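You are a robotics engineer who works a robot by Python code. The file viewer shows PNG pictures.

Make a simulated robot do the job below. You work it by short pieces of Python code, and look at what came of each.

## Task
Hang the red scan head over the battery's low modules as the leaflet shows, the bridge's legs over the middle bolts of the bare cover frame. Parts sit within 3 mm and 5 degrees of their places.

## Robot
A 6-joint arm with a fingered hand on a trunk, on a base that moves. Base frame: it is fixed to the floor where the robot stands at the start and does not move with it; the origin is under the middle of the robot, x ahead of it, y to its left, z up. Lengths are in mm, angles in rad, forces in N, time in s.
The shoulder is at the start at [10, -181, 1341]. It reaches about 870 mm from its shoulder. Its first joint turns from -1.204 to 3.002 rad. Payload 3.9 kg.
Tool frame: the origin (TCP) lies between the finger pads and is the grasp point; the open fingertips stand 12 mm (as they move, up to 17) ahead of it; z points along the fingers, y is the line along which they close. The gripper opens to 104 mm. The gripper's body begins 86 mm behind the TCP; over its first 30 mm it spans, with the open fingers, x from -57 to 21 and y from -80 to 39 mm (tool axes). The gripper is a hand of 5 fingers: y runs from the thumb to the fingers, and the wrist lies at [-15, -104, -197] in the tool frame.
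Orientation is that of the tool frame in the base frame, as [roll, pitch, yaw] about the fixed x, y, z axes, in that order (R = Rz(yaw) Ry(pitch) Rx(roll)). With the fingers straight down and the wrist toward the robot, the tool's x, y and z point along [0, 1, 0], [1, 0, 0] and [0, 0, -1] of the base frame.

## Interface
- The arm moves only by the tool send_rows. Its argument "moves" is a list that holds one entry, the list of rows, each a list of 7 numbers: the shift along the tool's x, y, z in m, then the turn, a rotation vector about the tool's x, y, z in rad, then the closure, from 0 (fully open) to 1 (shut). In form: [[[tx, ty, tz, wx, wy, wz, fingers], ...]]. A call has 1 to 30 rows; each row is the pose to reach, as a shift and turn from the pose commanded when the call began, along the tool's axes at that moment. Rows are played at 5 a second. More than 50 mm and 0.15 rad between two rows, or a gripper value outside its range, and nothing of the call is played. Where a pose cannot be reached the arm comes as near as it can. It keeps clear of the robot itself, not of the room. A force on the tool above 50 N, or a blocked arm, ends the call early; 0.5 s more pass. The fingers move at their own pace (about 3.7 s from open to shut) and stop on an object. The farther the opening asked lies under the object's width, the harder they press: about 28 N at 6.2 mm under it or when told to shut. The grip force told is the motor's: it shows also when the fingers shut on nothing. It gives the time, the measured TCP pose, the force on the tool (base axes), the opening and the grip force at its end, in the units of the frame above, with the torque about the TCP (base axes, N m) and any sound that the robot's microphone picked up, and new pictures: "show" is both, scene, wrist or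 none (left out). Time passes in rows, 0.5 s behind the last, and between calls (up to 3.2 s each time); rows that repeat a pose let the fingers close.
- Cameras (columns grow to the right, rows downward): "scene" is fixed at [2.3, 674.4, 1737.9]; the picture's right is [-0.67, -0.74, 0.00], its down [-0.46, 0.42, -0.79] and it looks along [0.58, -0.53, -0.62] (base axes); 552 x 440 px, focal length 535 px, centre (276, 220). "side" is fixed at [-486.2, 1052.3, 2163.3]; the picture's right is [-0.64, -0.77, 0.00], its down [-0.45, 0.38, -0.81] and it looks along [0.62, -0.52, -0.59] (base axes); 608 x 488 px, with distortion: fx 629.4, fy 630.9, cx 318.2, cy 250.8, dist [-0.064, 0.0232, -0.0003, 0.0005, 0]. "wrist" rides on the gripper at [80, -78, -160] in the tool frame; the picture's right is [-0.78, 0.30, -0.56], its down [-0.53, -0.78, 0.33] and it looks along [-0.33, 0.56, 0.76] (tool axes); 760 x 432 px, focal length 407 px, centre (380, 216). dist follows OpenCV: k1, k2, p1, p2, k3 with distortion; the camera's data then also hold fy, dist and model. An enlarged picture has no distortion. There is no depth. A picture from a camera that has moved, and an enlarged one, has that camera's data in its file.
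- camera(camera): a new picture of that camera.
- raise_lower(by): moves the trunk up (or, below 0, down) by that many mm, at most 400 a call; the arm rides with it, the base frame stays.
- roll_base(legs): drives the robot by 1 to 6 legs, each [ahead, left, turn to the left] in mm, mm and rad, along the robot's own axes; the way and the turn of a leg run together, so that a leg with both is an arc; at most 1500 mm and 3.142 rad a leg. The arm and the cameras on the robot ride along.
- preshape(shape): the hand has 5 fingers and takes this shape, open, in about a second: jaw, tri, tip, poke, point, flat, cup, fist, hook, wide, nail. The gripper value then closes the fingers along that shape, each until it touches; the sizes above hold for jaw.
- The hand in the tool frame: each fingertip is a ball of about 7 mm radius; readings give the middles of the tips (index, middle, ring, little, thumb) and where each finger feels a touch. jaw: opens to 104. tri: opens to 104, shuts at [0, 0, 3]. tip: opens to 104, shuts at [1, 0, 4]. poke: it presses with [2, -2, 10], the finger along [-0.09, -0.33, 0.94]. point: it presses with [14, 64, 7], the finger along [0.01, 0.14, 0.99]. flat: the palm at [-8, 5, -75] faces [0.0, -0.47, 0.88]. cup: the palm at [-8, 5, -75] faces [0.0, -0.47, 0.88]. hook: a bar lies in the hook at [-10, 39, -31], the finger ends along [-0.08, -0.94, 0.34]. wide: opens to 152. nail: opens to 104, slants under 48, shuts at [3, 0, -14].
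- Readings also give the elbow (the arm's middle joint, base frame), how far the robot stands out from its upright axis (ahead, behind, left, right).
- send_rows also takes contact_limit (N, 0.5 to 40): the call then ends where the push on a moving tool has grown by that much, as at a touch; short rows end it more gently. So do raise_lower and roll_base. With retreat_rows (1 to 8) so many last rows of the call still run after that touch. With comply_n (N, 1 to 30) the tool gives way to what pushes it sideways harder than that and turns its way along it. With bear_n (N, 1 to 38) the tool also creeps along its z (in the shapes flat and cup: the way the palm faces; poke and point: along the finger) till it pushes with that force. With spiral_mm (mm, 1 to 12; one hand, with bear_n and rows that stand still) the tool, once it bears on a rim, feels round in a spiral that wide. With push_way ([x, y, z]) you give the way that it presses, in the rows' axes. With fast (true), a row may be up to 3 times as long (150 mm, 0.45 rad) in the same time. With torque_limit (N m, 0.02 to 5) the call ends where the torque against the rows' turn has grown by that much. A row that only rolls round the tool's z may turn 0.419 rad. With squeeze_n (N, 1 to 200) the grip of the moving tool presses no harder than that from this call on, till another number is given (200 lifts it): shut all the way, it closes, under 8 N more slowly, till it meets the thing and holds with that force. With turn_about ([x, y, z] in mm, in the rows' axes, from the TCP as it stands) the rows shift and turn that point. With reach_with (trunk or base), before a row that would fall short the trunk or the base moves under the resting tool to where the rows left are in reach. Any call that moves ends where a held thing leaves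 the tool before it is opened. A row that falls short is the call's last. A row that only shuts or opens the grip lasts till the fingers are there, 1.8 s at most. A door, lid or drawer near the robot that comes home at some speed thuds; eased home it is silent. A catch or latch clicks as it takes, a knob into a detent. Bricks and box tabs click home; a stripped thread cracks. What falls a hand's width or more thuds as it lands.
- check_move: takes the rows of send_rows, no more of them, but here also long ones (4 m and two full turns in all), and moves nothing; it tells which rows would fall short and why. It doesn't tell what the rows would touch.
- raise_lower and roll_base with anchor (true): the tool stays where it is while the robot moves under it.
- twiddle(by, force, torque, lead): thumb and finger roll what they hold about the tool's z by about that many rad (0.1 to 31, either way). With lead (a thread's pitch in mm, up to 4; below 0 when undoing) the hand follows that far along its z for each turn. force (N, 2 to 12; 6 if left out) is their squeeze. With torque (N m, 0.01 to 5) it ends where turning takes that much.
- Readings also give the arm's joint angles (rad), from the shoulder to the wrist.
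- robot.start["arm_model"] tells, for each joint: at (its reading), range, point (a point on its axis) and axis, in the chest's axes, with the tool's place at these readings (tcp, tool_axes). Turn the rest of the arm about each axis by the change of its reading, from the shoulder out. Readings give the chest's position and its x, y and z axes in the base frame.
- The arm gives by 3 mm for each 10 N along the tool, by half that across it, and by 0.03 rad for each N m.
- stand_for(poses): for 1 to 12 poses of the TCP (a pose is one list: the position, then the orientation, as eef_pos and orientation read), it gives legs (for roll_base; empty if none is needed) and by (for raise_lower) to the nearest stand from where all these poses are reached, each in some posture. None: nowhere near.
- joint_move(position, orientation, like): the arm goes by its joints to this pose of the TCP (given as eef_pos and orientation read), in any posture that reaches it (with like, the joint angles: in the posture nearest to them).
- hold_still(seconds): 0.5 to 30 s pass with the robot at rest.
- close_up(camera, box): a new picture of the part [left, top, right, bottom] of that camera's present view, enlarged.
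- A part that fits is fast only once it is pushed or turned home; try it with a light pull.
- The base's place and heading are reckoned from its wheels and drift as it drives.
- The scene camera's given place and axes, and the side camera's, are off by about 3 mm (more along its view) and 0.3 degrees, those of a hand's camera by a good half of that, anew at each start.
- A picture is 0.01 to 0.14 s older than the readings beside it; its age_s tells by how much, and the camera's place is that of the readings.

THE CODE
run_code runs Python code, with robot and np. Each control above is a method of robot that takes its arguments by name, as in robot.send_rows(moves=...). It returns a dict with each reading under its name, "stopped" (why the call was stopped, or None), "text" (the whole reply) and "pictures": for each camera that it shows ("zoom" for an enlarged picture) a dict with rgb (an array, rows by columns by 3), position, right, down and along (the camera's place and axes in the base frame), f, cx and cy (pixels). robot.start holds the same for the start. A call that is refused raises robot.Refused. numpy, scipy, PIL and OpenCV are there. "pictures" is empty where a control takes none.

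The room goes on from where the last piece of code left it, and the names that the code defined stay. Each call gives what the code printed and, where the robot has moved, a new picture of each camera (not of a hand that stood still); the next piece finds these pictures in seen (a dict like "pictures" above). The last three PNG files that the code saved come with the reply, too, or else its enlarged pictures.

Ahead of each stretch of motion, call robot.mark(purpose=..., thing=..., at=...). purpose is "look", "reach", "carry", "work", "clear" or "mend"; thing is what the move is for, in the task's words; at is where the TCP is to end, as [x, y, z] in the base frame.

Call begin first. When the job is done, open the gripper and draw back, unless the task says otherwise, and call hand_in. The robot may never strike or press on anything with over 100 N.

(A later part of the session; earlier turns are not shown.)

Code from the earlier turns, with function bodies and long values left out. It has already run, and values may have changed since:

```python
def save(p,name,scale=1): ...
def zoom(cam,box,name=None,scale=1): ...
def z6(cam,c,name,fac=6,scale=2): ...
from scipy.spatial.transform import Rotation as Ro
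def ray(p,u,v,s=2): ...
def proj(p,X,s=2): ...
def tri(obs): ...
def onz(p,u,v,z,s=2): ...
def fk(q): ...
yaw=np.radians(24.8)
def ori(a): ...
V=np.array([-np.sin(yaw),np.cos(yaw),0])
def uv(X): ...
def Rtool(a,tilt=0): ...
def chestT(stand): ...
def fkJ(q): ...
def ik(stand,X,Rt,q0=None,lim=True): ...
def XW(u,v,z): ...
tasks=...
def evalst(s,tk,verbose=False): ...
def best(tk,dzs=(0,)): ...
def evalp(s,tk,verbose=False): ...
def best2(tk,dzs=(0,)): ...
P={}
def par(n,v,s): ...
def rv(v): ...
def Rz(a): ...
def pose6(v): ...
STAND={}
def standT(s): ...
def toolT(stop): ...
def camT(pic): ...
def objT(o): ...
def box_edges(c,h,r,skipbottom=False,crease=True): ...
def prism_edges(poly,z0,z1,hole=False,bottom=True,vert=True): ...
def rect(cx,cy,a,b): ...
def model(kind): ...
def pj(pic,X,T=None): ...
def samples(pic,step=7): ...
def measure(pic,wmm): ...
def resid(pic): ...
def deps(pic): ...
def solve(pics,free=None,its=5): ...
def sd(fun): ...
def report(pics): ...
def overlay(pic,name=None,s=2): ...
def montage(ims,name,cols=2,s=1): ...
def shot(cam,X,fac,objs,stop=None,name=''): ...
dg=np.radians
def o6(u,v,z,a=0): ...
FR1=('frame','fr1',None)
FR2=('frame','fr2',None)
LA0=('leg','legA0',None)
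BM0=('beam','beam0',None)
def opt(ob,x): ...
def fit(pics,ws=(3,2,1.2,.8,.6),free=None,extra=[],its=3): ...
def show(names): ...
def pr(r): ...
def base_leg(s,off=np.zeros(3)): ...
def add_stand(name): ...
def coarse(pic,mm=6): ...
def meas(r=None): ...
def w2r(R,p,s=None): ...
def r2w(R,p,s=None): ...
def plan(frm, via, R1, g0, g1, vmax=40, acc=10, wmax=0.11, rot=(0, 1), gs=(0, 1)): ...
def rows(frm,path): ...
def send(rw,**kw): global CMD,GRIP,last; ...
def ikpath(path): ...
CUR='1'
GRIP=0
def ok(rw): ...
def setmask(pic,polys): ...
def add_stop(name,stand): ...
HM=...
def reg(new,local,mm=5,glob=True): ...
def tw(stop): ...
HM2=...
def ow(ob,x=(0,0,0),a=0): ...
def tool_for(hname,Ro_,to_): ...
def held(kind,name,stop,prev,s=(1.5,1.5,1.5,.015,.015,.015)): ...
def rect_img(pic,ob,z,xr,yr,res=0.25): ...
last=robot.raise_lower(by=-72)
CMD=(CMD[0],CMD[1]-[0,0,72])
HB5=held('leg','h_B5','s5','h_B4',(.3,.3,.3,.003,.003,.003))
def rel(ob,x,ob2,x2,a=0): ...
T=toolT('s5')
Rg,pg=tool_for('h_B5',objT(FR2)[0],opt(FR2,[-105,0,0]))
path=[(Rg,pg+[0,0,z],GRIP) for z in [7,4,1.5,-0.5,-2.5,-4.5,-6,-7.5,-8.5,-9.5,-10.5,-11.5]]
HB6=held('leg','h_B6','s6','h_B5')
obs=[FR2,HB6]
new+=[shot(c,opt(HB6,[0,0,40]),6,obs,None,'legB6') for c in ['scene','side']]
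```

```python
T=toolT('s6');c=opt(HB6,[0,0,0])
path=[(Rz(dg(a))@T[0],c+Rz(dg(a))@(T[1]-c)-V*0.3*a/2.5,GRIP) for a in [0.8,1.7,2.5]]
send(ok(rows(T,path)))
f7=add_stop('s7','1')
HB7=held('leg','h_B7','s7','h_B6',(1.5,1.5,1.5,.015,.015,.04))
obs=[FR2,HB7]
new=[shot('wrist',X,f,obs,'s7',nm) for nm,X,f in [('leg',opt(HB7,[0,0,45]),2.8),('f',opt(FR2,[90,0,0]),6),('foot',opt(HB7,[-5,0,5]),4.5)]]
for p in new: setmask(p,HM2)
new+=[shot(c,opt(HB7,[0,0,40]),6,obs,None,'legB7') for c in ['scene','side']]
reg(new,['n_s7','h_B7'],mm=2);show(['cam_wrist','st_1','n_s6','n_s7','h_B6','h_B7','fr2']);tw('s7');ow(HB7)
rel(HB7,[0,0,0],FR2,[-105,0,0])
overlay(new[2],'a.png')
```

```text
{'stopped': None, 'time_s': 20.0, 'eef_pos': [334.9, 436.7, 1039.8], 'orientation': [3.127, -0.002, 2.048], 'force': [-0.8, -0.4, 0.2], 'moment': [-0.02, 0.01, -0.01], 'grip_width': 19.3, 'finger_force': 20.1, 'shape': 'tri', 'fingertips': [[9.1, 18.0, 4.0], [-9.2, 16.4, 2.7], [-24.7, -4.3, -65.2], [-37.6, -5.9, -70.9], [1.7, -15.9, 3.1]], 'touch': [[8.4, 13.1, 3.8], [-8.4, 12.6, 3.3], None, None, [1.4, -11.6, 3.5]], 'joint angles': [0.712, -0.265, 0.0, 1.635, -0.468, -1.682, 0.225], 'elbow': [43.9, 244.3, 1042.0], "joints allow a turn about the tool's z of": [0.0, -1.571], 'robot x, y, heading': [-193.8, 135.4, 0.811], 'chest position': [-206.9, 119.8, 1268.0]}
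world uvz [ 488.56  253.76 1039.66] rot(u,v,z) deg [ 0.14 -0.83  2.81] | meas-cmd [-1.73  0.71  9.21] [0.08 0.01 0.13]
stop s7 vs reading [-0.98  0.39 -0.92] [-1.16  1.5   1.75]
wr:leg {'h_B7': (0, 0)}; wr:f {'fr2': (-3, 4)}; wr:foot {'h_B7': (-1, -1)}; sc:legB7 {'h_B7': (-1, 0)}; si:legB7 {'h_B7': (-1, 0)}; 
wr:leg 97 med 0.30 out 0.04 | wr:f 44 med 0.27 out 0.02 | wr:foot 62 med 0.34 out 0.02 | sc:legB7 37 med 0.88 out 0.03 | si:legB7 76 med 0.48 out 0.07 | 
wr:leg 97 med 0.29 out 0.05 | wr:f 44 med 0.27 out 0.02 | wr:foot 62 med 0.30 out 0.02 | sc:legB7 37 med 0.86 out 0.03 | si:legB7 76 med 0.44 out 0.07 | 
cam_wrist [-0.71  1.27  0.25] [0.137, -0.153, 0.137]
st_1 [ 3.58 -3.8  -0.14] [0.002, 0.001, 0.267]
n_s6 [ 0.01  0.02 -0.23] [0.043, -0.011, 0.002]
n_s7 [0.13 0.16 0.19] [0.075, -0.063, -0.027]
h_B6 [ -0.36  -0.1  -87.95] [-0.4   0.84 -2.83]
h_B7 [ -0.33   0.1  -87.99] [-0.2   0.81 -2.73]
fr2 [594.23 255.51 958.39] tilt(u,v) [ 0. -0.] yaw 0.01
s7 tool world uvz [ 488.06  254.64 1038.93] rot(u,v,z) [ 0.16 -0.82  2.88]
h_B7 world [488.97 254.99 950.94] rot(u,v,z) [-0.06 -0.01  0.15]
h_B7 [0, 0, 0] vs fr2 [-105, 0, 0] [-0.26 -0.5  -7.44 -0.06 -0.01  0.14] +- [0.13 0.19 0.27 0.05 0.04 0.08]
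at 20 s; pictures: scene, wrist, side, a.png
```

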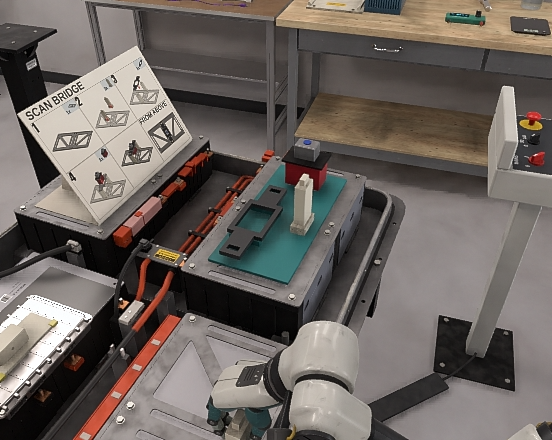

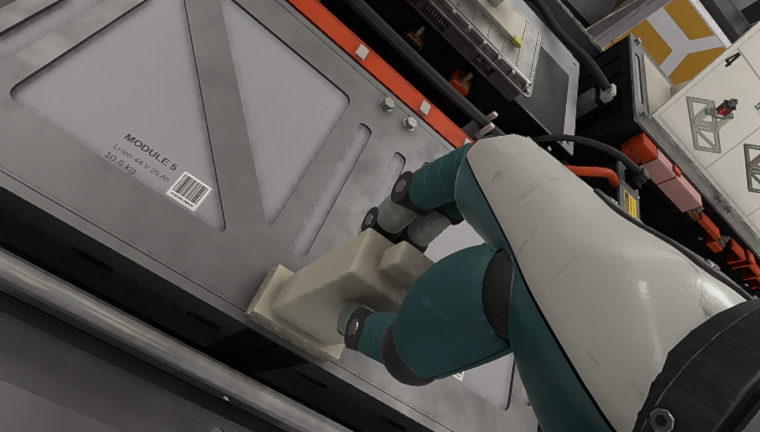

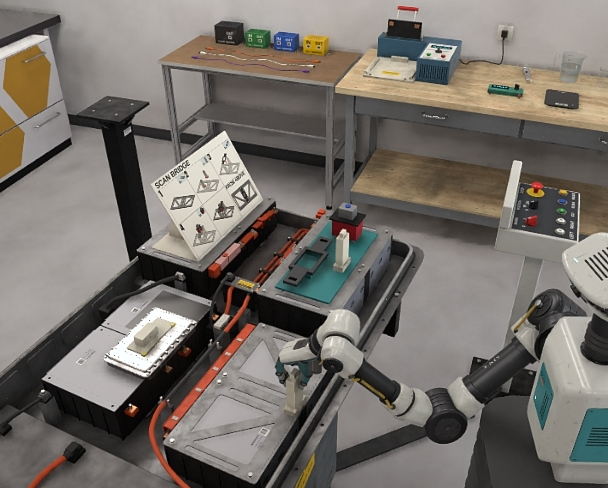

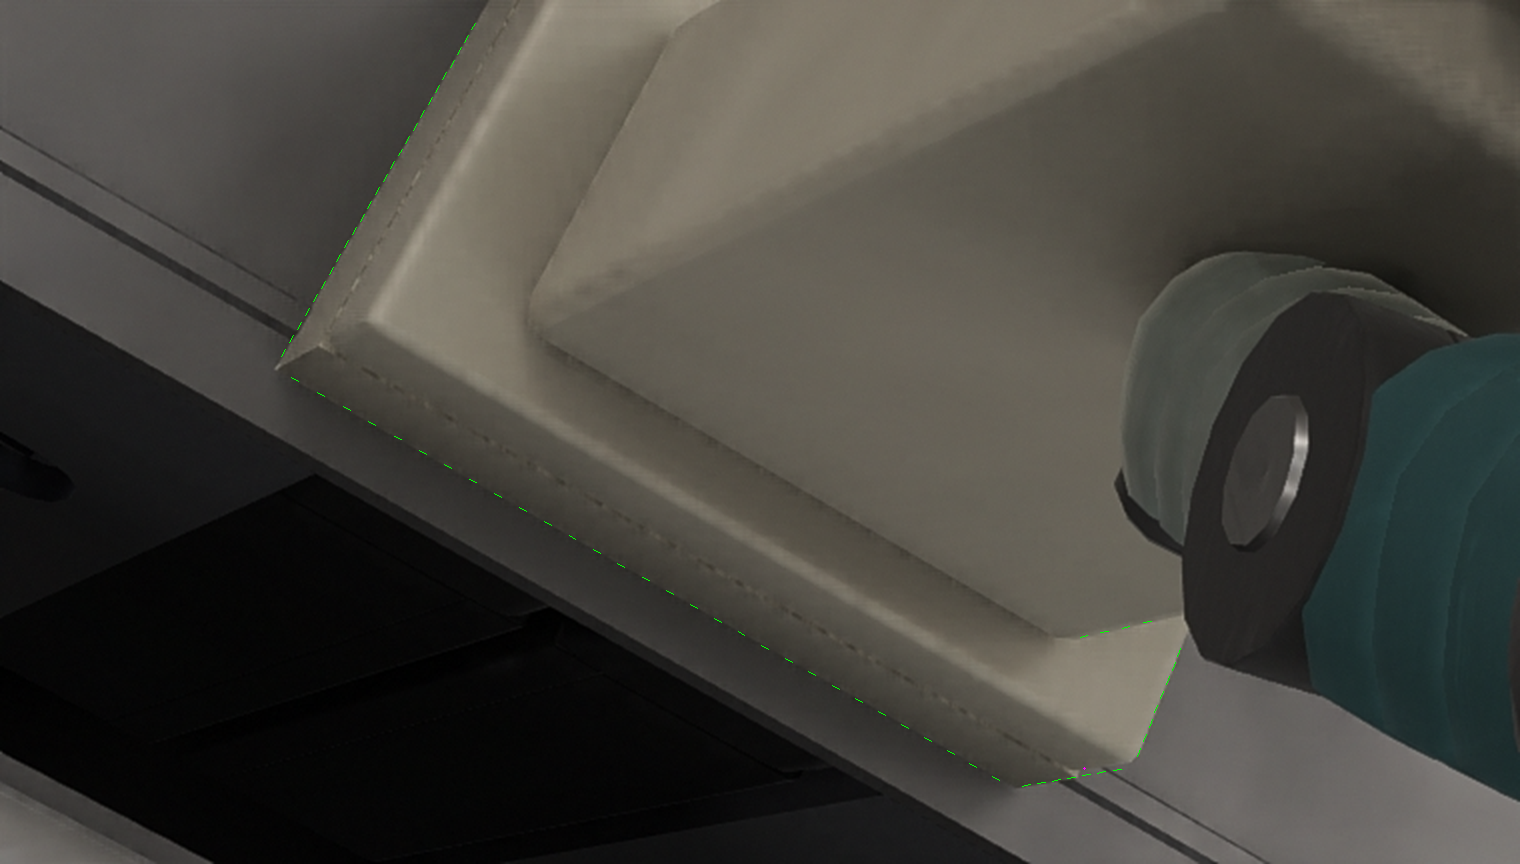

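```python
robot.mark(purpose='clear',thing="the bridge's first leg",at=(np.array(last['eef_pos'])+[0,0,78]).round(1).tolist())
send([[0,0,0,0,0,0,0.45]])
assert last['grip_width']>45
last=robot.raise_lower(by=78);pr(last);CMD=meas()
f8=add_stop('s8','1')
par('legN',np.r_[opt(HB7,[0,0,0]),0,0,yaw],[2,2,.3,1e-4,1e-4,.05]);LN=('leg','legN',None)
obs=[FR2,LN]
new=[shot('wrist',X,f,obs,'s8',nm) for nm,X,f in [('leg',opt(LN,[0,0,75]),3),('f',opt(FR2,[90,0,0]),6),('foot',opt(LN,[-5,0,5]),5.5)]]
for p in new: setmask(p,HM)
new+=[shot(c,opt(LN,[0,0,40]),6,obs,None,'legN8') for c in ['scene','side']]
reg(new,['n_s8','legN'],mm=3);show(['cam_wrist','st_1','n_s8','fr2']);tw('s8')
rel(LN,[0,0,0],FR2,[-105,0,0])
montage([overlay(p,s=1) for p in new[:2]+new[-2:]],'a.png')
for ks in [['legA','legAhi','far','farhi','beam','bp','bphi'],['legA','legAhi','far','farhi']]:
    best2({k:tasks[k] for k in ks},(6,))
evalp((-15,215,0.17,6),{k:tasks[k] for k in ['legA','legAhi','far','farhi','beam','bp','bphi']},True)
```

```text
{'stopped': None, 'time_s': 21.7, 'eef_pos': [335.0, 437.6, 1038.6], 'orientation': [3.126, 0.0, 2.048], 'force': [0.1, 0.3, -0.1], 'mean force': [-0.18, 0.23, 0.2], 'moment': [-0.02, 0.03, 0.0], 'grip_width': 56.6, 'finger_force': 0.1, 'shape': 'tri', 'fingertips': [[9.2, 36.4, 4.4], [-8.7, 34.9, 4.0], [-25.5, -7.1, -56.9], [-37.2, -8.0, -62.2], [-0.7, -37.1, 3.1]], 'joint angles': [0.71, -0.265, 0.0, 1.634, -0.468, -1.681, 0.225], 'elbow': [40.8, 245.3, 1040.6], "joints allow a turn about the tool's z of": [0.0, -1.571], 'robot x, y, heading': [-193.8, 135.4, 0.811], 'chest position': [-206.9, 119.8, 1268.0]}
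world uvz [ 489.07  254.56 1038.46] rot(u,v,z) deg [ 0.02 -0.89  2.81] | meas-cmd [-1.26  1.49  8.01] [-0.03 -0.05  0.13]
{'stopped': None, 'time_s': 23.2, 'eef_pos': [335.3, 435.5, 1114.4], 'orientation': [3.127, 0.0, 2.048], 'force': [0.0, -0.6, 0.0], 'moment': [0.01, 0.01, 0.0], 'grip_width': 56.6, 'finger_force': 0.1, 'shape': 'tri', 'fingertips': [[9.2, 36.4, 4.4], [-8.7, 34.9, 4.0], [-25.5, -7.9, -55.1], [-36.6, -8.4, -61.7], [-0.7, -37.1, 3.1]], 'joint angles': [0.696, -0.26, 0.0, 1.609, -0.461, -1.665, 0.236], 'elbow': [42.4, 242.0, 1121.2], 'robot x, y, heading': [-193.8, 135.4, 0.811], 'chest position': [-211.7, 115.5, 1346.8]}
stop s8 vs reading [-1.31  1.15  0.01] [1.05 0.1  1.66]
wr:leg {'legN': (1, 2)}; wr:f {'fr2': (3, 0)}; wr:foot {'legN': (8, -3)}; sc:legN8 {'legN': (-1, 0)}; si:legN8 {'legN': (1, -1)}; 
wr:leg 139 med 0.25 out 0.01 | wr:f 36 med 0.34 out 0.03 | wr:foot 80 med 0.25 out 0.06 | sc:legN8 50 med 0.65 out 0.02 | si:legN8 92 med 0.69 out 0.04 | 
wr:leg 139 med 0.25 out 0.01 | wr:f 36 med 0.34 out 0.03 | wr:foot 80 med 0.24 out 0.06 | sc:legN8 50 med 0.57 out 0.02 | si:legN8 92 med 0.66 out 0.04 | 
cam_wrist [-0.65  1.25  0.26] [0.133, -0.168, 0.135]
st_1 [ 3.56 -3.77 -0.12] [0.002, 0.001, 0.269]
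n_s8 [0.01 0.1  0.33] [0.007, 0.136, 0.039]
fr2 [594.23 255.56 958.38] tilt(u,v) [ 0. -0.] yaw 0.01
s8 tool world uvz [ 487.8   254.26 1114.62] rot(u,v,z) [ 0.15 -0.74  2.94]
legN [0, 0, 0] vs fr2 [-105, 0, 0] [-0.23 -0.88 -7.44 -0.    0.    2.01] +- [0.11 0.17 0.25 0.01 0.01 0.07]
0.82 [-22.54 198.21   0.2    6.  ]
   legA [ 0.43  0.95  0.    1.59  0.83 -1.38  0.2 ] 0.0 lim 0.62 sv 53
   legAhi [ 0.6   0.96  0.    1.59  0.84 -1.56  0.18] 0.0 lim 0.45 sv 49
   far [ 1.05 -0.27  0.    0.61 -0.41 -1.09  0.47] 0.0 lim 0.14 sv 49
   farhi [ 1.15 -0.28  0.    0.73 -0.37 -1.3   0.41] 0.0 lim 0.12 sv 59
   beam [ 0.78  0.56  0.    1.06  0.47 -1.26 -0.08] 0.0 lim 0.75 sv 67
   bp [ 0.99 -0.11  0.    1.02  0.57 -1.77 -1.1 ] 0.0 lim 0.23 sv 67
   bphi [ 1.08 -0.11  0.    1.07  0.6  -1.88 -1.01] 0.0 lim 0.12 sv 71
0.95 [-21.75 269.08   0.11   6.  ]
   legA [ 0.7   0.81  0.    1.28  0.76 -1.42 -0.11] 0.0 lim 0.59 sv 60
   legAhi [ 0.86  0.81  0.    1.28  0.72 -1.57 -0.12] 0.0 lim 0.44 sv 57
   far [ 1.02 -0.25  0.    0.69 -0.33 -1.11  0.33] 0.0 lim 0.15 sv 57
   farhi [ 1.12 -0.26  0.    0.8  -0.3  -1.32  0.29] 0.0 lim 0.14 sv 65
   legA [ 0.46  0.94  0.    1.56  0.84 -1.39  0.15] 0.0 lim 0.62 sv 54
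   legAhi [ 0.63  0.94  0.    1.56  0.84 -1.56  0.13] 0.0 lim 0.45 sv 51
   far [ 1.01 -0.28  0.    0.7  -0.4  -1.13  0.42] 0.0 lim 0.12 sv 59
   farhi [ 1.11 -0.29  0.    0.81 -0.37 -1.33  0.37] 0.0 lim 0.11 sv 67
   beam [ 0.8   0.56  0.    1.04  0.48 -1.25 -0.12] 0.0 lim 0.75 sv 65
   bp [ 0.97 -0.11  0.    1.07  0.58 -1.81 -1.11] 0.0 lim 0.2 sv 72
   bphi [ 1.05 -0.12  0.    1.12  0.61 -1.92 -1.02] 0.0 lim 0.09 sv 75
at 23 s; pictures: scene, wrist, side, a.png
```

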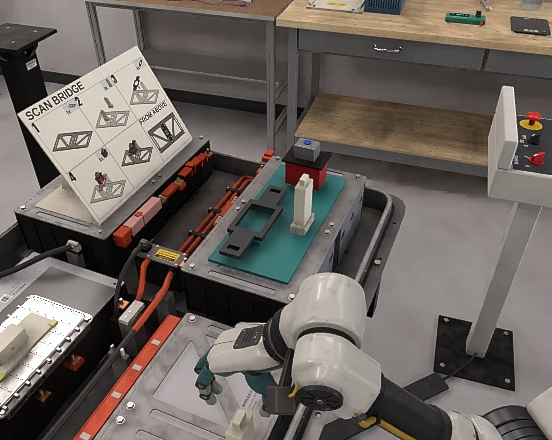

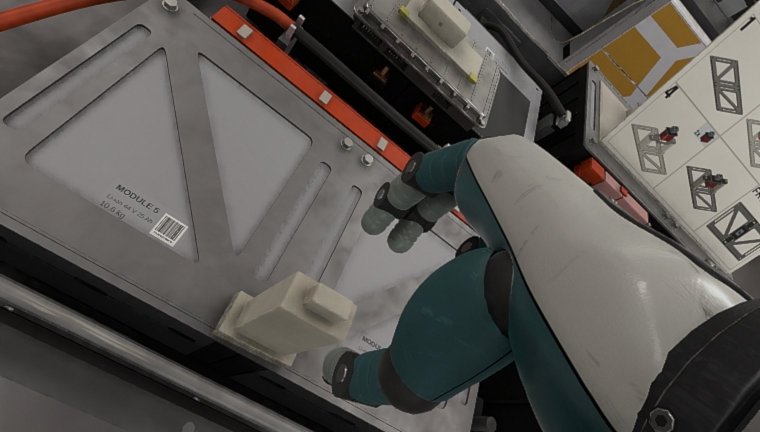

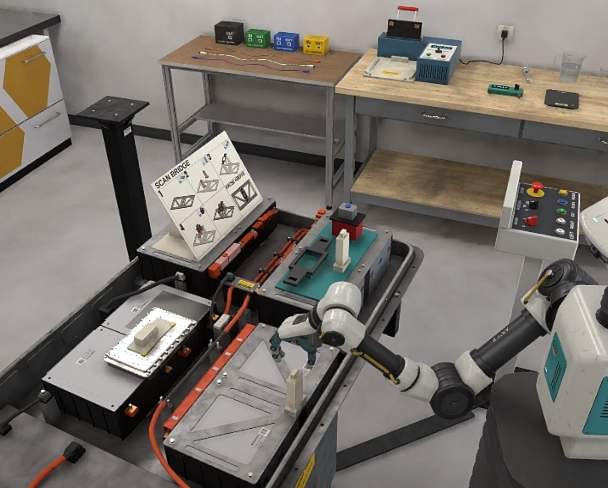

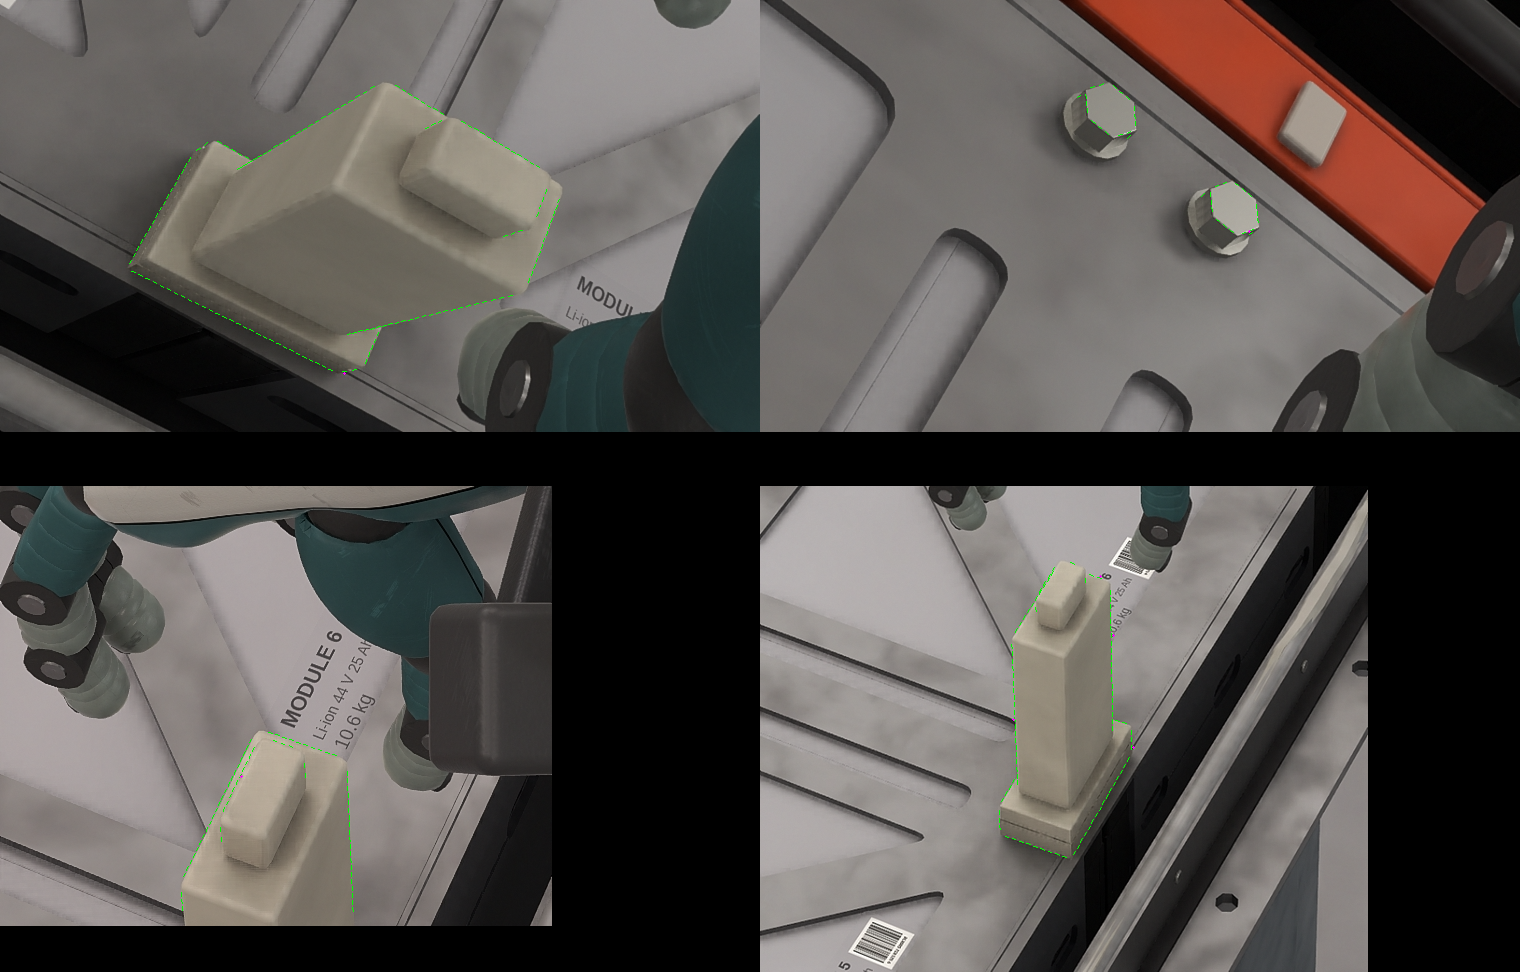

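```python
S2=(-18,212,0.18,6)
gA=opt(LA0,[0,0,89])
robot.mark(purpose='reach',thing="the bridge's second leg",at=gA.round(1).tolist())
lg=base_leg(S2);print(lg)
last=robot.roll_base(legs=[lg]);pr(last);CMD=meas()
def next_stand(name):
    global CUR
    Rs,ts=standT(CUR);a=P['st_'+CUR][5];add_stand(name);c=STAND[name];v=np.r_[(Rs@c+ts-c)[:2],0,0,0,a]
    par('st_'+name,v,[10,10,.3,2e-4,2e-4,.02]);CUR=name
next_stand('2');f9=add_stop('s9','2');tw('s9')
```

```text
[99.5, -20.4, -0.198]
{'stopped': None, 'time_s': 25.2, 'eef_pos': [473.7, 382.3, 1116.0], 'orientation': [3.126, 0.0, 1.858], 'force': [-0.1, -0.1, 0.4], 'moment': [-0.04, -0.04, 0.01], 'grip_width': 56.6, 'finger_force': 0.0, 'shape': 'tri', 'fingertips': [[9.2, 36.4, 4.4], [-8.7, 34.9, 4.0], [-25.5, -7.9, -55.1], [-36.6, -8.4, -61.7], [-0.7, -37.1, 3.1]], 'joint angles': [0.7, -0.262, 0.0, 1.613, -0.463, -1.67, 0.234], 'elbow': [150.6, 247.4, 1123.0], 'robot x, y, heading': [-103.8, 188.4, 0.615], 'chest position': [-122.7, 171.3, 1347.2]}
stop s9 vs reading [-0.06  2.52 -0.14] [1.9  3.87 1.22]
s9 tool world uvz [ 593.27  149.08 1115.86] rot(u,v,z) [ 0.12 -0.72 -8.01]
at 25 s; pictures: scene, wrist, side
```

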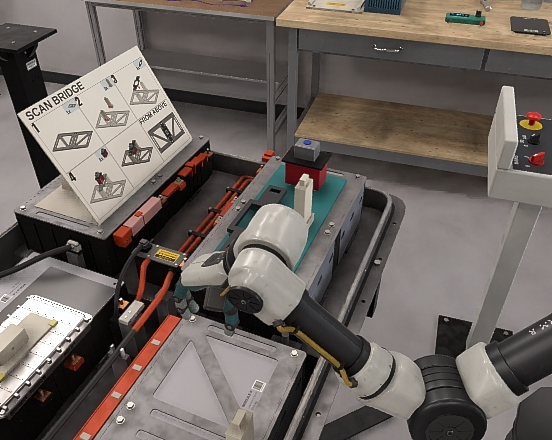

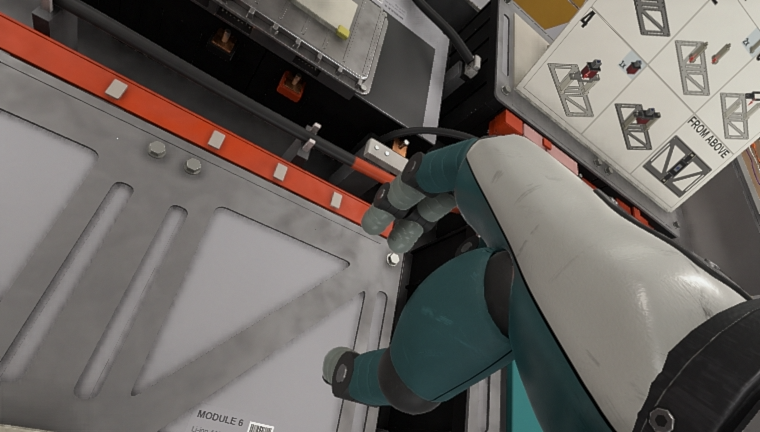

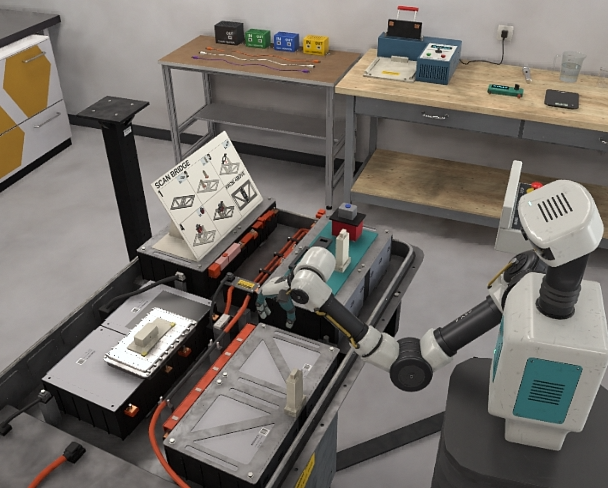

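```python
new=[shot('wrist',X,f,[FR2],'s9',nm) for nm,X,f in [('f',opt(FR2,[105,0,0]),6),('fr',opt(FR2,[105,-217,0]),6)]]
reg(new,['n_s9','st_2'],mm=6);show(['st_2','n_s9']);tw('s9')
montage([overlay(p,s=1) for p in new],'a.png')
assert all(np.median(np.abs(resid(p)[0]))<0.8 for p in new)
T=toolT('s9');gA=opt(LA0,[0,0,89]);Rg=Rtool(P['legA0'][5]);ph=gA+[0,0,62]
path=plan(T,[(T[1]+ph)/2*[1,1,0]+[0,0,1195],ph+V*40+[0,0,18],ph],Rg,GRIP,GRIP,acc=8)
ikpath([(*w2r(R,p),g) for R,p,g in path])
send(ok(rows(T,path)));
```

```text
wr:f {'fr2': (-17, -21)}; wr:fr {'fr2': (-14, -20)}; 
wr:f 60 med 0.29 out 0.02 | wr:fr 18 med 0.56 out 0.00 | 
wr:f 60 med 0.28 out 0.02 | wr:fr 18 med 0.55 out 0.00 | 
st_2 [ 1.63 -5.18  0.06] [0.0, -0.001, 0.119]
n_s9 [-0.01 -0.01  0.39] [-0.039, -0.066, 0.0]
s9 tool world uvz [ 590.78  146.54 1116.32] rot(u,v,z) [ 0.06 -0.77 -8.16]
rows 15 limit margins [0.16 0.19 0.24 0.22 0.16 0.11 0.09 0.1  0.14 0.21 0.3  0.38 0.44 0.47 0.45] min sv 48
{'stopped': None, 'time_s': 28.5, 'eef_pos': [618.7, 37.8, 1175.6], 'orientation': [3.141, 0.003, 1.997], 'force': [0.0, -0.1, 0.9], 'moment': [0.0, 0.0, 0.01], 'grip_width': 56.2, 'finger_force': 0.0, 'shape': 'tri', 'fingertips': [[9.2, 36.4, 4.4], [-8.7, 34.9, 4.0], [-25.5, -7.9, -55.1], [-36.6, -8.4, -61.7], [-0.7, -37.1, 3.1]], 'joint angles': [0.579, 0.976, 0.0, 1.623, 0.853, -1.546, 0.195], 'elbow': [271.0, -106.0, 1211.1], "joints allow a turn about the tool's z of": [1.571, -1.222], 'robot x, y, heading': [-103.9, 188.4, 0.615], 'chest position': [-121.9, 166.5, 1347.2]}
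world uvz [ 577.69 -229.35 1175.67] rot(u,v,z) deg [-0.17 -0.03 -0.26] | meas-cmd [ 1.63  0.55 -0.96] [-0.04  0.08 -0.23]
at 29 s; pictures: scene, wrist, side, a.png
```

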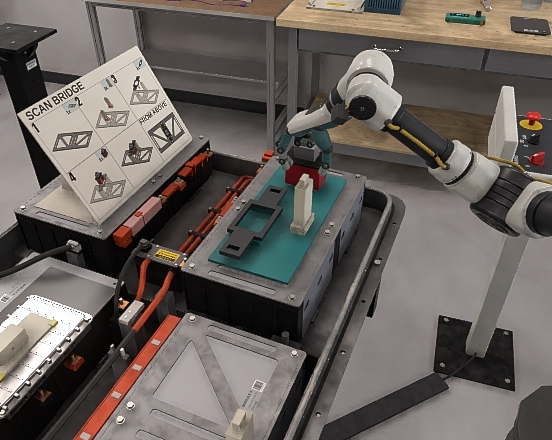

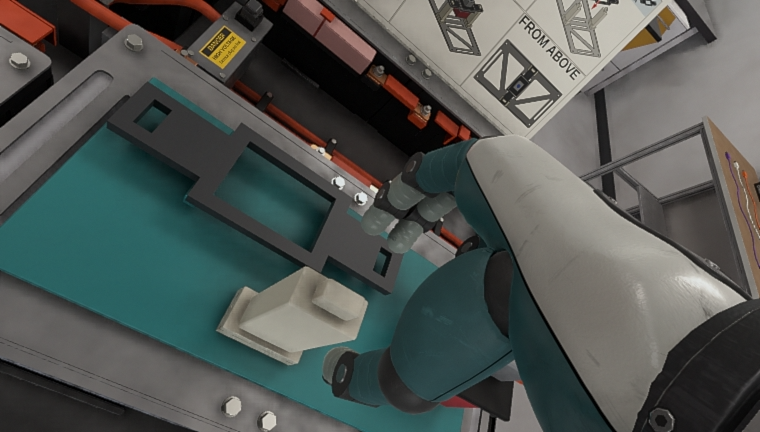

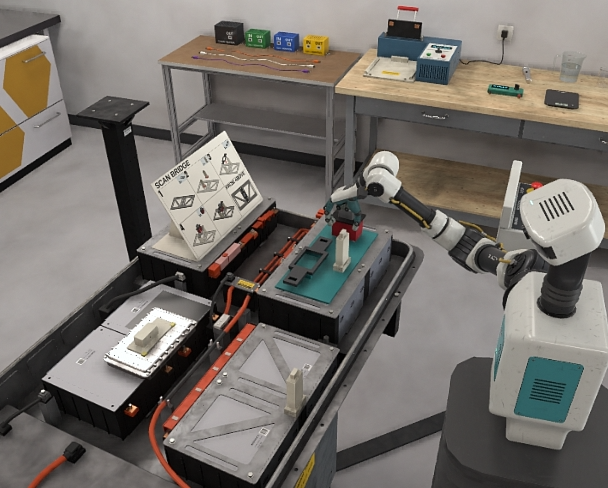

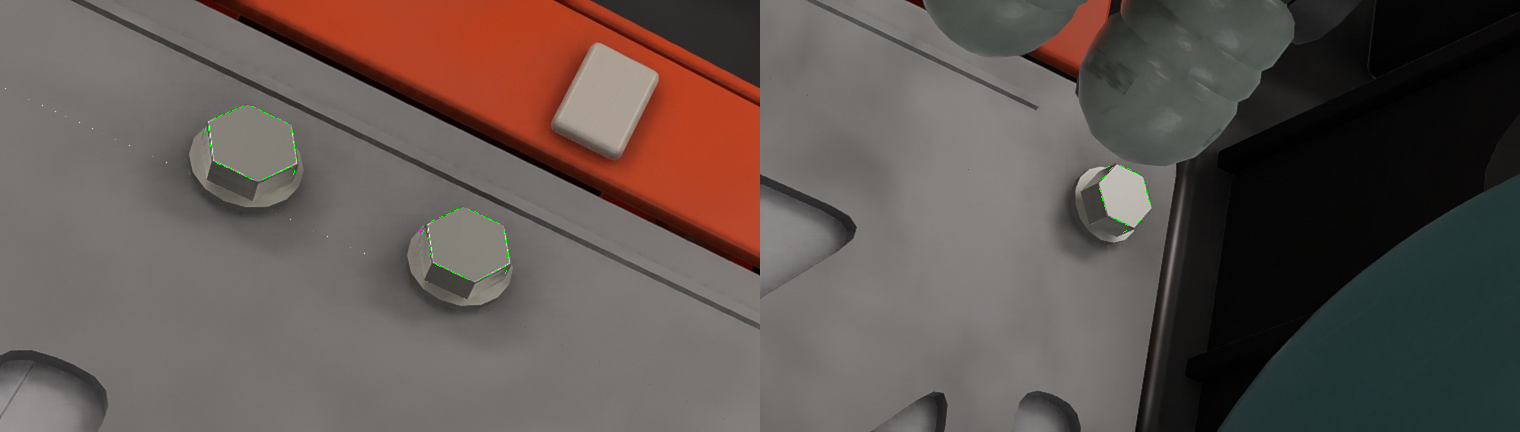

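```python
f10=add_stop('s10','2')
obs=[FR1,FR2,LA0,BM0]
new=[shot('wrist',X,f,obs,'s10',nm) for nm,X,f in [('leg',opt(LA0,[0,0,75]),3),('beam',opt(BM0,[-55,0,0]),2.8),('n',opt(FR1,[-105,0,0]),6),('fl',opt(FR1,[105,217,0]),6),('2fr',opt(FR2,[105,-217,0]),6)]]
for p in new: setmask(p,HM)
reg(new,['n_s10'],mm=4);show(['cam_wrist','st_2','n_s9','n_s10','legA0','beam0']);tw('s10')
assert all(np.median(np.abs(resid(p)[0]))<0.8 for p in new)
T=toolT('s10');gA=opt(LA0,[0,0,89]);Rg=Rtool(P['legA0'][5])
path=plan(T,[gA+[0,0,35],gA],Rg,GRIP,0.64,vmax=18,acc=6,rot=(0,.6))
path+=[(Rg,gA,0.68),(Rg,gA,0.9),(Rg,gA,0.9)]
send(ok(rows(T,path)),squeeze_n=20);
```

```text
stop s10 vs reading [-0.3   0.23 -0.68] [-0.68 -1.    1.4 ]
wr:leg {'beam0': (1, 2), 'legA0': (2, 2)}; wr:beam {'beam0': (3, 3), 'fr1': (1, 1)}; wr:n {'legA0': (3, 3), 'fr1': (5, 2)}; wr:fl {'fr1': (7, 8)}; wr:2fr {'fr2': (9, 8)}; 
wr:leg 276 med 0.31 out 0.00 | wr:beam 317 med 0.18 out 0.00 | wr:n 85 med 0.90 out 0.08 | wr:fl 33 med 0.20 out 0.00 | wr:2fr 35 med 0.45 out 0.03 | 
wr:leg 276 med 0.27 out 0.00 | wr:beam 317 med 0.18 out 0.00 | wr:n 85 med 0.82 out 0.07 | wr:fl 33 med 0.17 out 0.00 | wr:2fr 35 med 0.37 out 0.03 | 
cam_wrist [-0.66  1.22  0.2 ] [0.131, -0.162, 0.133]
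st_2 [ 1.55 -4.78  0.12] [-0.001, -0.002, 0.118]
n_s9 [ 0.15 -0.35  0.27] [-0.062, -0.061, -0.009]
n_s10 [-0.16  0.34  0.59] [0.004, 0.053, 0.012]
legA0 [ 577.63 -227.77 1025.03] tilt(u,v) [-0.  0.] yaw 0.02
beam0 [ 667.64 -187.74 1049.15] tilt(u,v) [ 0. -0.] yaw -89.98
s10 tool world uvz [ 577.58 -228.23 1175.65] rot(u,v,z) [-0.21 -0.03 -0.17]
Traceback (most recent call last):
  File "code35", line 6, in <module>
    assert all(np.median(np.abs(resid(p)[0]))<0.8 for p in new)
           ~~~^^^^^^^^^^^^^^^^^^^^^^^^^^^^^^^^^^^^^^^^^^^^^^^^^
AssertionError
at 29 s; pictures: 142_zoom.png, 143_zoom.png, 144_zoom.png
```

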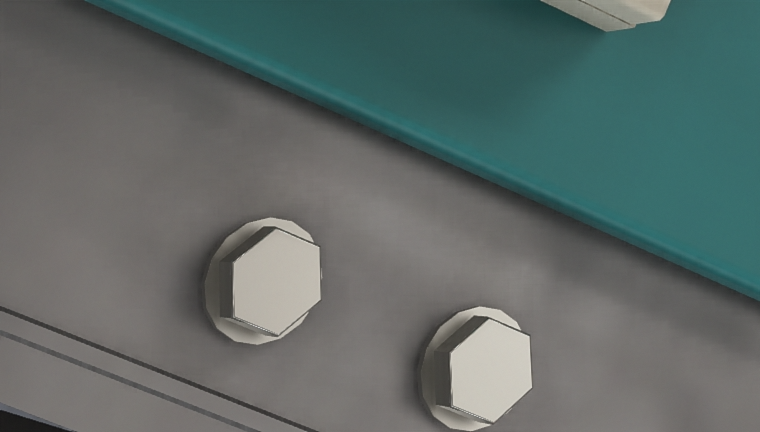

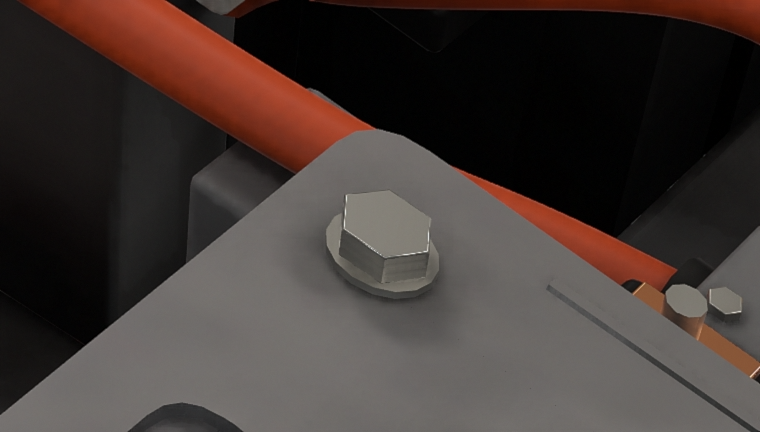

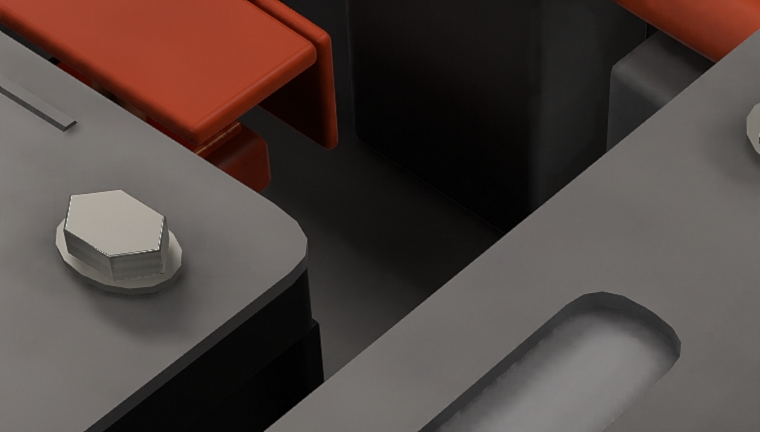

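```python
T=toolT('s10');gA=opt(LA0,[0,0,89]);Rg=Rtool(P['legA0'][5])
path=plan(T,[gA+[0,0,35],gA],Rg,GRIP,0.64,vmax=18,acc=6,rot=(0,.6))
path+=[(Rg,gA,0.68),(Rg,gA,0.9),(Rg,gA,0.9)]
send(ok(rows(T,path)),squeeze_n=20)
f11=add_stop('s11','2')
par('h_A11',[0,0,-88.5,0,0.01,0],[5,5,5,.05,.05,.05]);HA=('leg','h_A11','s11')
obs=[FR1,FR2,HA,BM0]
new=[shot('wrist',X,f,obs,'s11',nm) for nm,X,f in [('leg',opt(HA,[0,0,55]),2.8),('beam',opt(BM0,[-55,0,0]),2.5)]]
for p in new: setmask(p,HM2)
new+=[shot(c,opt(HA,[0,0,30]),6,obs,None,'legA11') for c in ['scene','side']]
reg(new,['n_s11','h_A11'],mm=3);show(['cam_wrist','st_2','n_s11','h_A11']);tw('s11');ow(HA)
montage([overlay(p,s=1) for p in new],'a.png')
```

```text
{'stopped': None, 'time_s': 31.9, 'eef_pos': [617.8, 37.2, 1115.2], 'orientation': [-3.139, -0.004, 2.006], 'force': [0.1, -1.6, -0.9], 'mean force': [0.0, -0.05, -0.05], 'moment': [-0.03, 0.0, -0.01], 'grip_width': 20.8, 'finger_force': 19.7, 'shape': 'tri', 'fingertips': [[9.8, 17.1, 4.2], [-8.8, 18.1, 2.8], [-23.7, -6.9, -62.3], [-36.4, -7.2, -67.9], [0.1, -16.4, 2.6]], 'touch': [[8.8, 13.0, 3.8], [-8.8, 13.6, 3.0], None, None, [-0.4, -11.1, 1.5]], 'joint angles': [0.422, 0.981, 0.0, 1.618, 0.862, -1.388, 0.206], 'elbow': [255.8, -116.8, 1191.3], "joints allow a turn about the tool's z of": [2.269, -1.222], 'robot x, y, heading': [-103.9, 188.4, 0.615], 'chest position': [-121.7, 166.5, 1347.2]}
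world uvz [ 576.69 -229.12 1115.35] rot(u,v,z) deg [0.23 0.15 0.25] | meas-cmd [ 0.42 -0.16  0.26] [0.15 0.23 0.09]
stop s11 vs reading [-1.24  0.36 -0.53] [-1.25  0.62  4.07]
wr:leg {'beam0': (-12, -3), 'h_A11': (3, 0)}; wr:beam {'beam0': (-1, 5), 'fr1': (4, 1)}; sc:legA11 {'beam0': (0, 0), 'h_A11': (-4, 1), 'fr1': (0, 0)}; si:legA11 {'beam0': (0, 0), 'h_A11': (-2, 1), 'fr1': (0, 0)}; 
wr:leg 135 med 0.23 out 0.02 | wr:beam 317 med 0.21 out 0.00 | sc:legA11 291 med 0.14 out 0.01 | si:legA11 317 med 0.35 out 0.01 | 
wr:leg 135 med 0.24 out 0.02 | wr:beam 317 med 0.20 out 0.00 | sc:legA11 291 med 0.14 out 0.01 | si:legA11 317 med 0.32 out 0.01 | 
cam_wrist [-0.64  1.21  0.21] [0.126, -0.16, 0.148]
st_2 [ 1.78 -4.41  0.14] [-0.0, -0.002, 0.111]
n_s11 [0.39 0.56 0.17] [0.089, 0.006, -0.085]
h_A11 [  0.4   -1.12 -89.48] [-0.8   0.35 -0.14]
s11 tool world uvz [ 576.63 -227.75 1115.  ] rot(u,v,z) [0.26 0.18 0.4 ]
h_A11 world [ 576.76 -228.46 1025.52] rot(u,v,z) [-0.54  0.52  0.26]
at 32 s; pictures: scene, wrist, side, a.png
```

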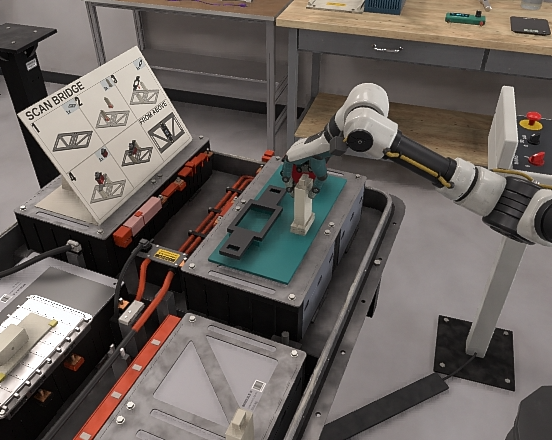

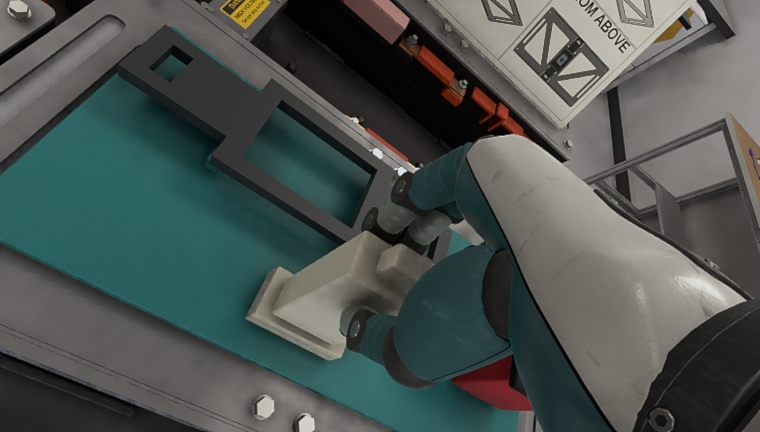

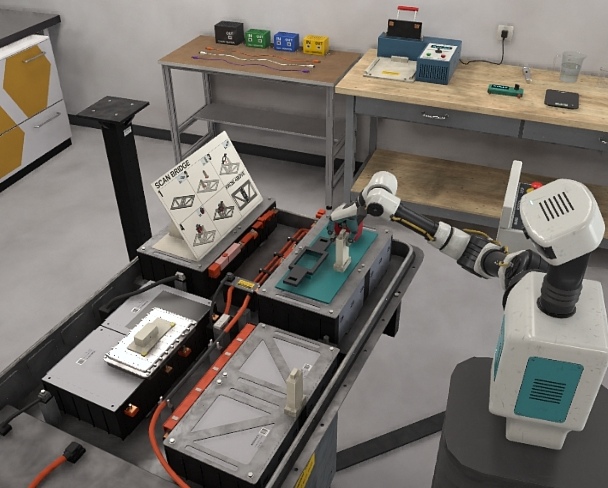

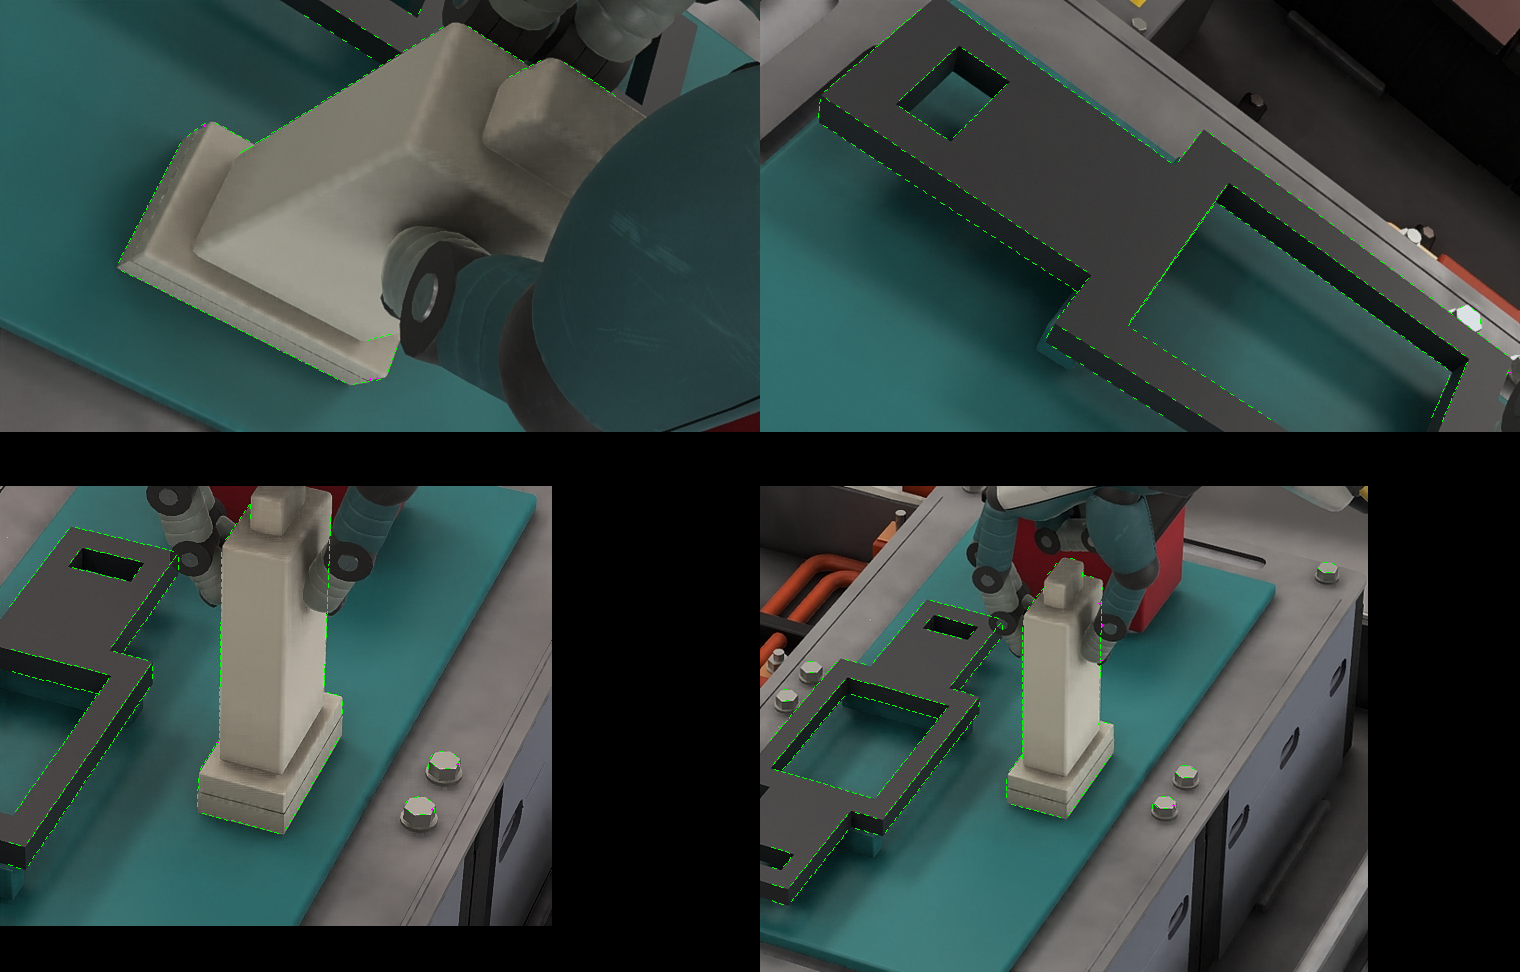

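```python
T=toolT('s11')
Rg,pg=tool_for('h_A11',objT(FR2)[0],opt(FR2,[105,0,12]))
robot.mark(purpose='carry',thing="the bridge's second leg",at=(w2r(Rg,pg)[1]-[0,0,19.5]).round(1).tolist())
path=plan(T,[T[1]+[0,0,58],(T[1]+pg)/2*[1,1,0]+[0,0,T[1][2]+58],pg+[0,0,80],pg],Rg,GRIP,GRIP,vmax=40,acc=8)
print(np.array([uv(p) for _,p,_ in path]).round().tolist())
ikpath([(*w2r(R,p),g) for R,p,g in path])
ok(rows(T,path+[(Rg,pg-[0,0,25],GRIP)]))
send(rows(T,path))
f12=add_stop('s12','2')
rect_img(f9,FR2,-7.5,(0,170),(-200,100)).save('b.png')
```

```text
[[577.0, -228.0, 1119.0], [577.0, -225.0, 1130.0], [580.0, -216.0, 1146.0], [585.0, -195.0, 1160.0], [593.0, -163.0, 1169.0], [602.0, -126.0, 1173.0], [612.0, -88.0, 1173.0], [621.0, -50.0, 1172.0], [631.0, -13.0, 1170.0], [640.0, 25.0, 1168.0], [650.0, 62.0, 1165.0], [659.0, 100.0, 1161.0], [669.0, 137.0, 1156.0], [678.0, 174.0, 1148.0], [687.0, 209.0, 1135.0], [693.0, 235.0, 1115.0], [697.0, 249.0, 1093.0], [698.0, 254.0, 1075.0], [698.0, 255.0, 1064.0], [698.0, 255.0, 1060.0]]
rows 20 limit margins [0.63 0.6  0.53 0.44 0.35 0.27 0.23 0.21 0.22 0.24 0.28 0.33 0.28 0.21 0.16 0.13 0.12 0.12 0.13 0.11] min sv 50
{'stopped': None, 'time_s': 36.3, 'eef_pos': [529.1, 528.5, 1057.2], 'orientation': [3.131, -0.013, 1.999], 'force': [0.5, 0.3, -1.8], 'moment': [-0.01, -0.01, 0.01], 'grip_width': 20.9, 'finger_force': 19.2, 'shape': 'tri', 'fingertips': [[9.8, 17.1, 4.2], [-8.4, 18.0, 2.6], [-25.7, -4.4, -65.0], [-36.4, -4.9, -70.1], [1.1, -15.3, 2.0]], 'touch': [[9.3, 12.7, 4.3], [-8.6, 13.0, 3.4], None, None, [1.2, -11.6, 1.3]], 'joint angles': [1.018, -0.279, 0.0, 0.756, -0.398, -1.176, 0.422], 'elbow': [192.7, 285.5, 1206.3], "joints allow a turn about the tool's z of": [0.524, -0.873], 'robot x, y, heading': [-103.9, 188.4, 0.615],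 'chest position': [-122.8, 171.1, 1346.7]}
world uvz [ 701.63  254.5  1057.36] rot(u,v,z) deg [ 0.74 -0.61 -0.16] | meas-cmd [ 1.02  0.86 -1.54] [ 0.12  0.01 -0.06]
stop s12 vs reading [-0.55  1.09  1.24] [-0.74  0.11  3.02]
at 36 s; pictures: scene, wrist, side, b.png
```

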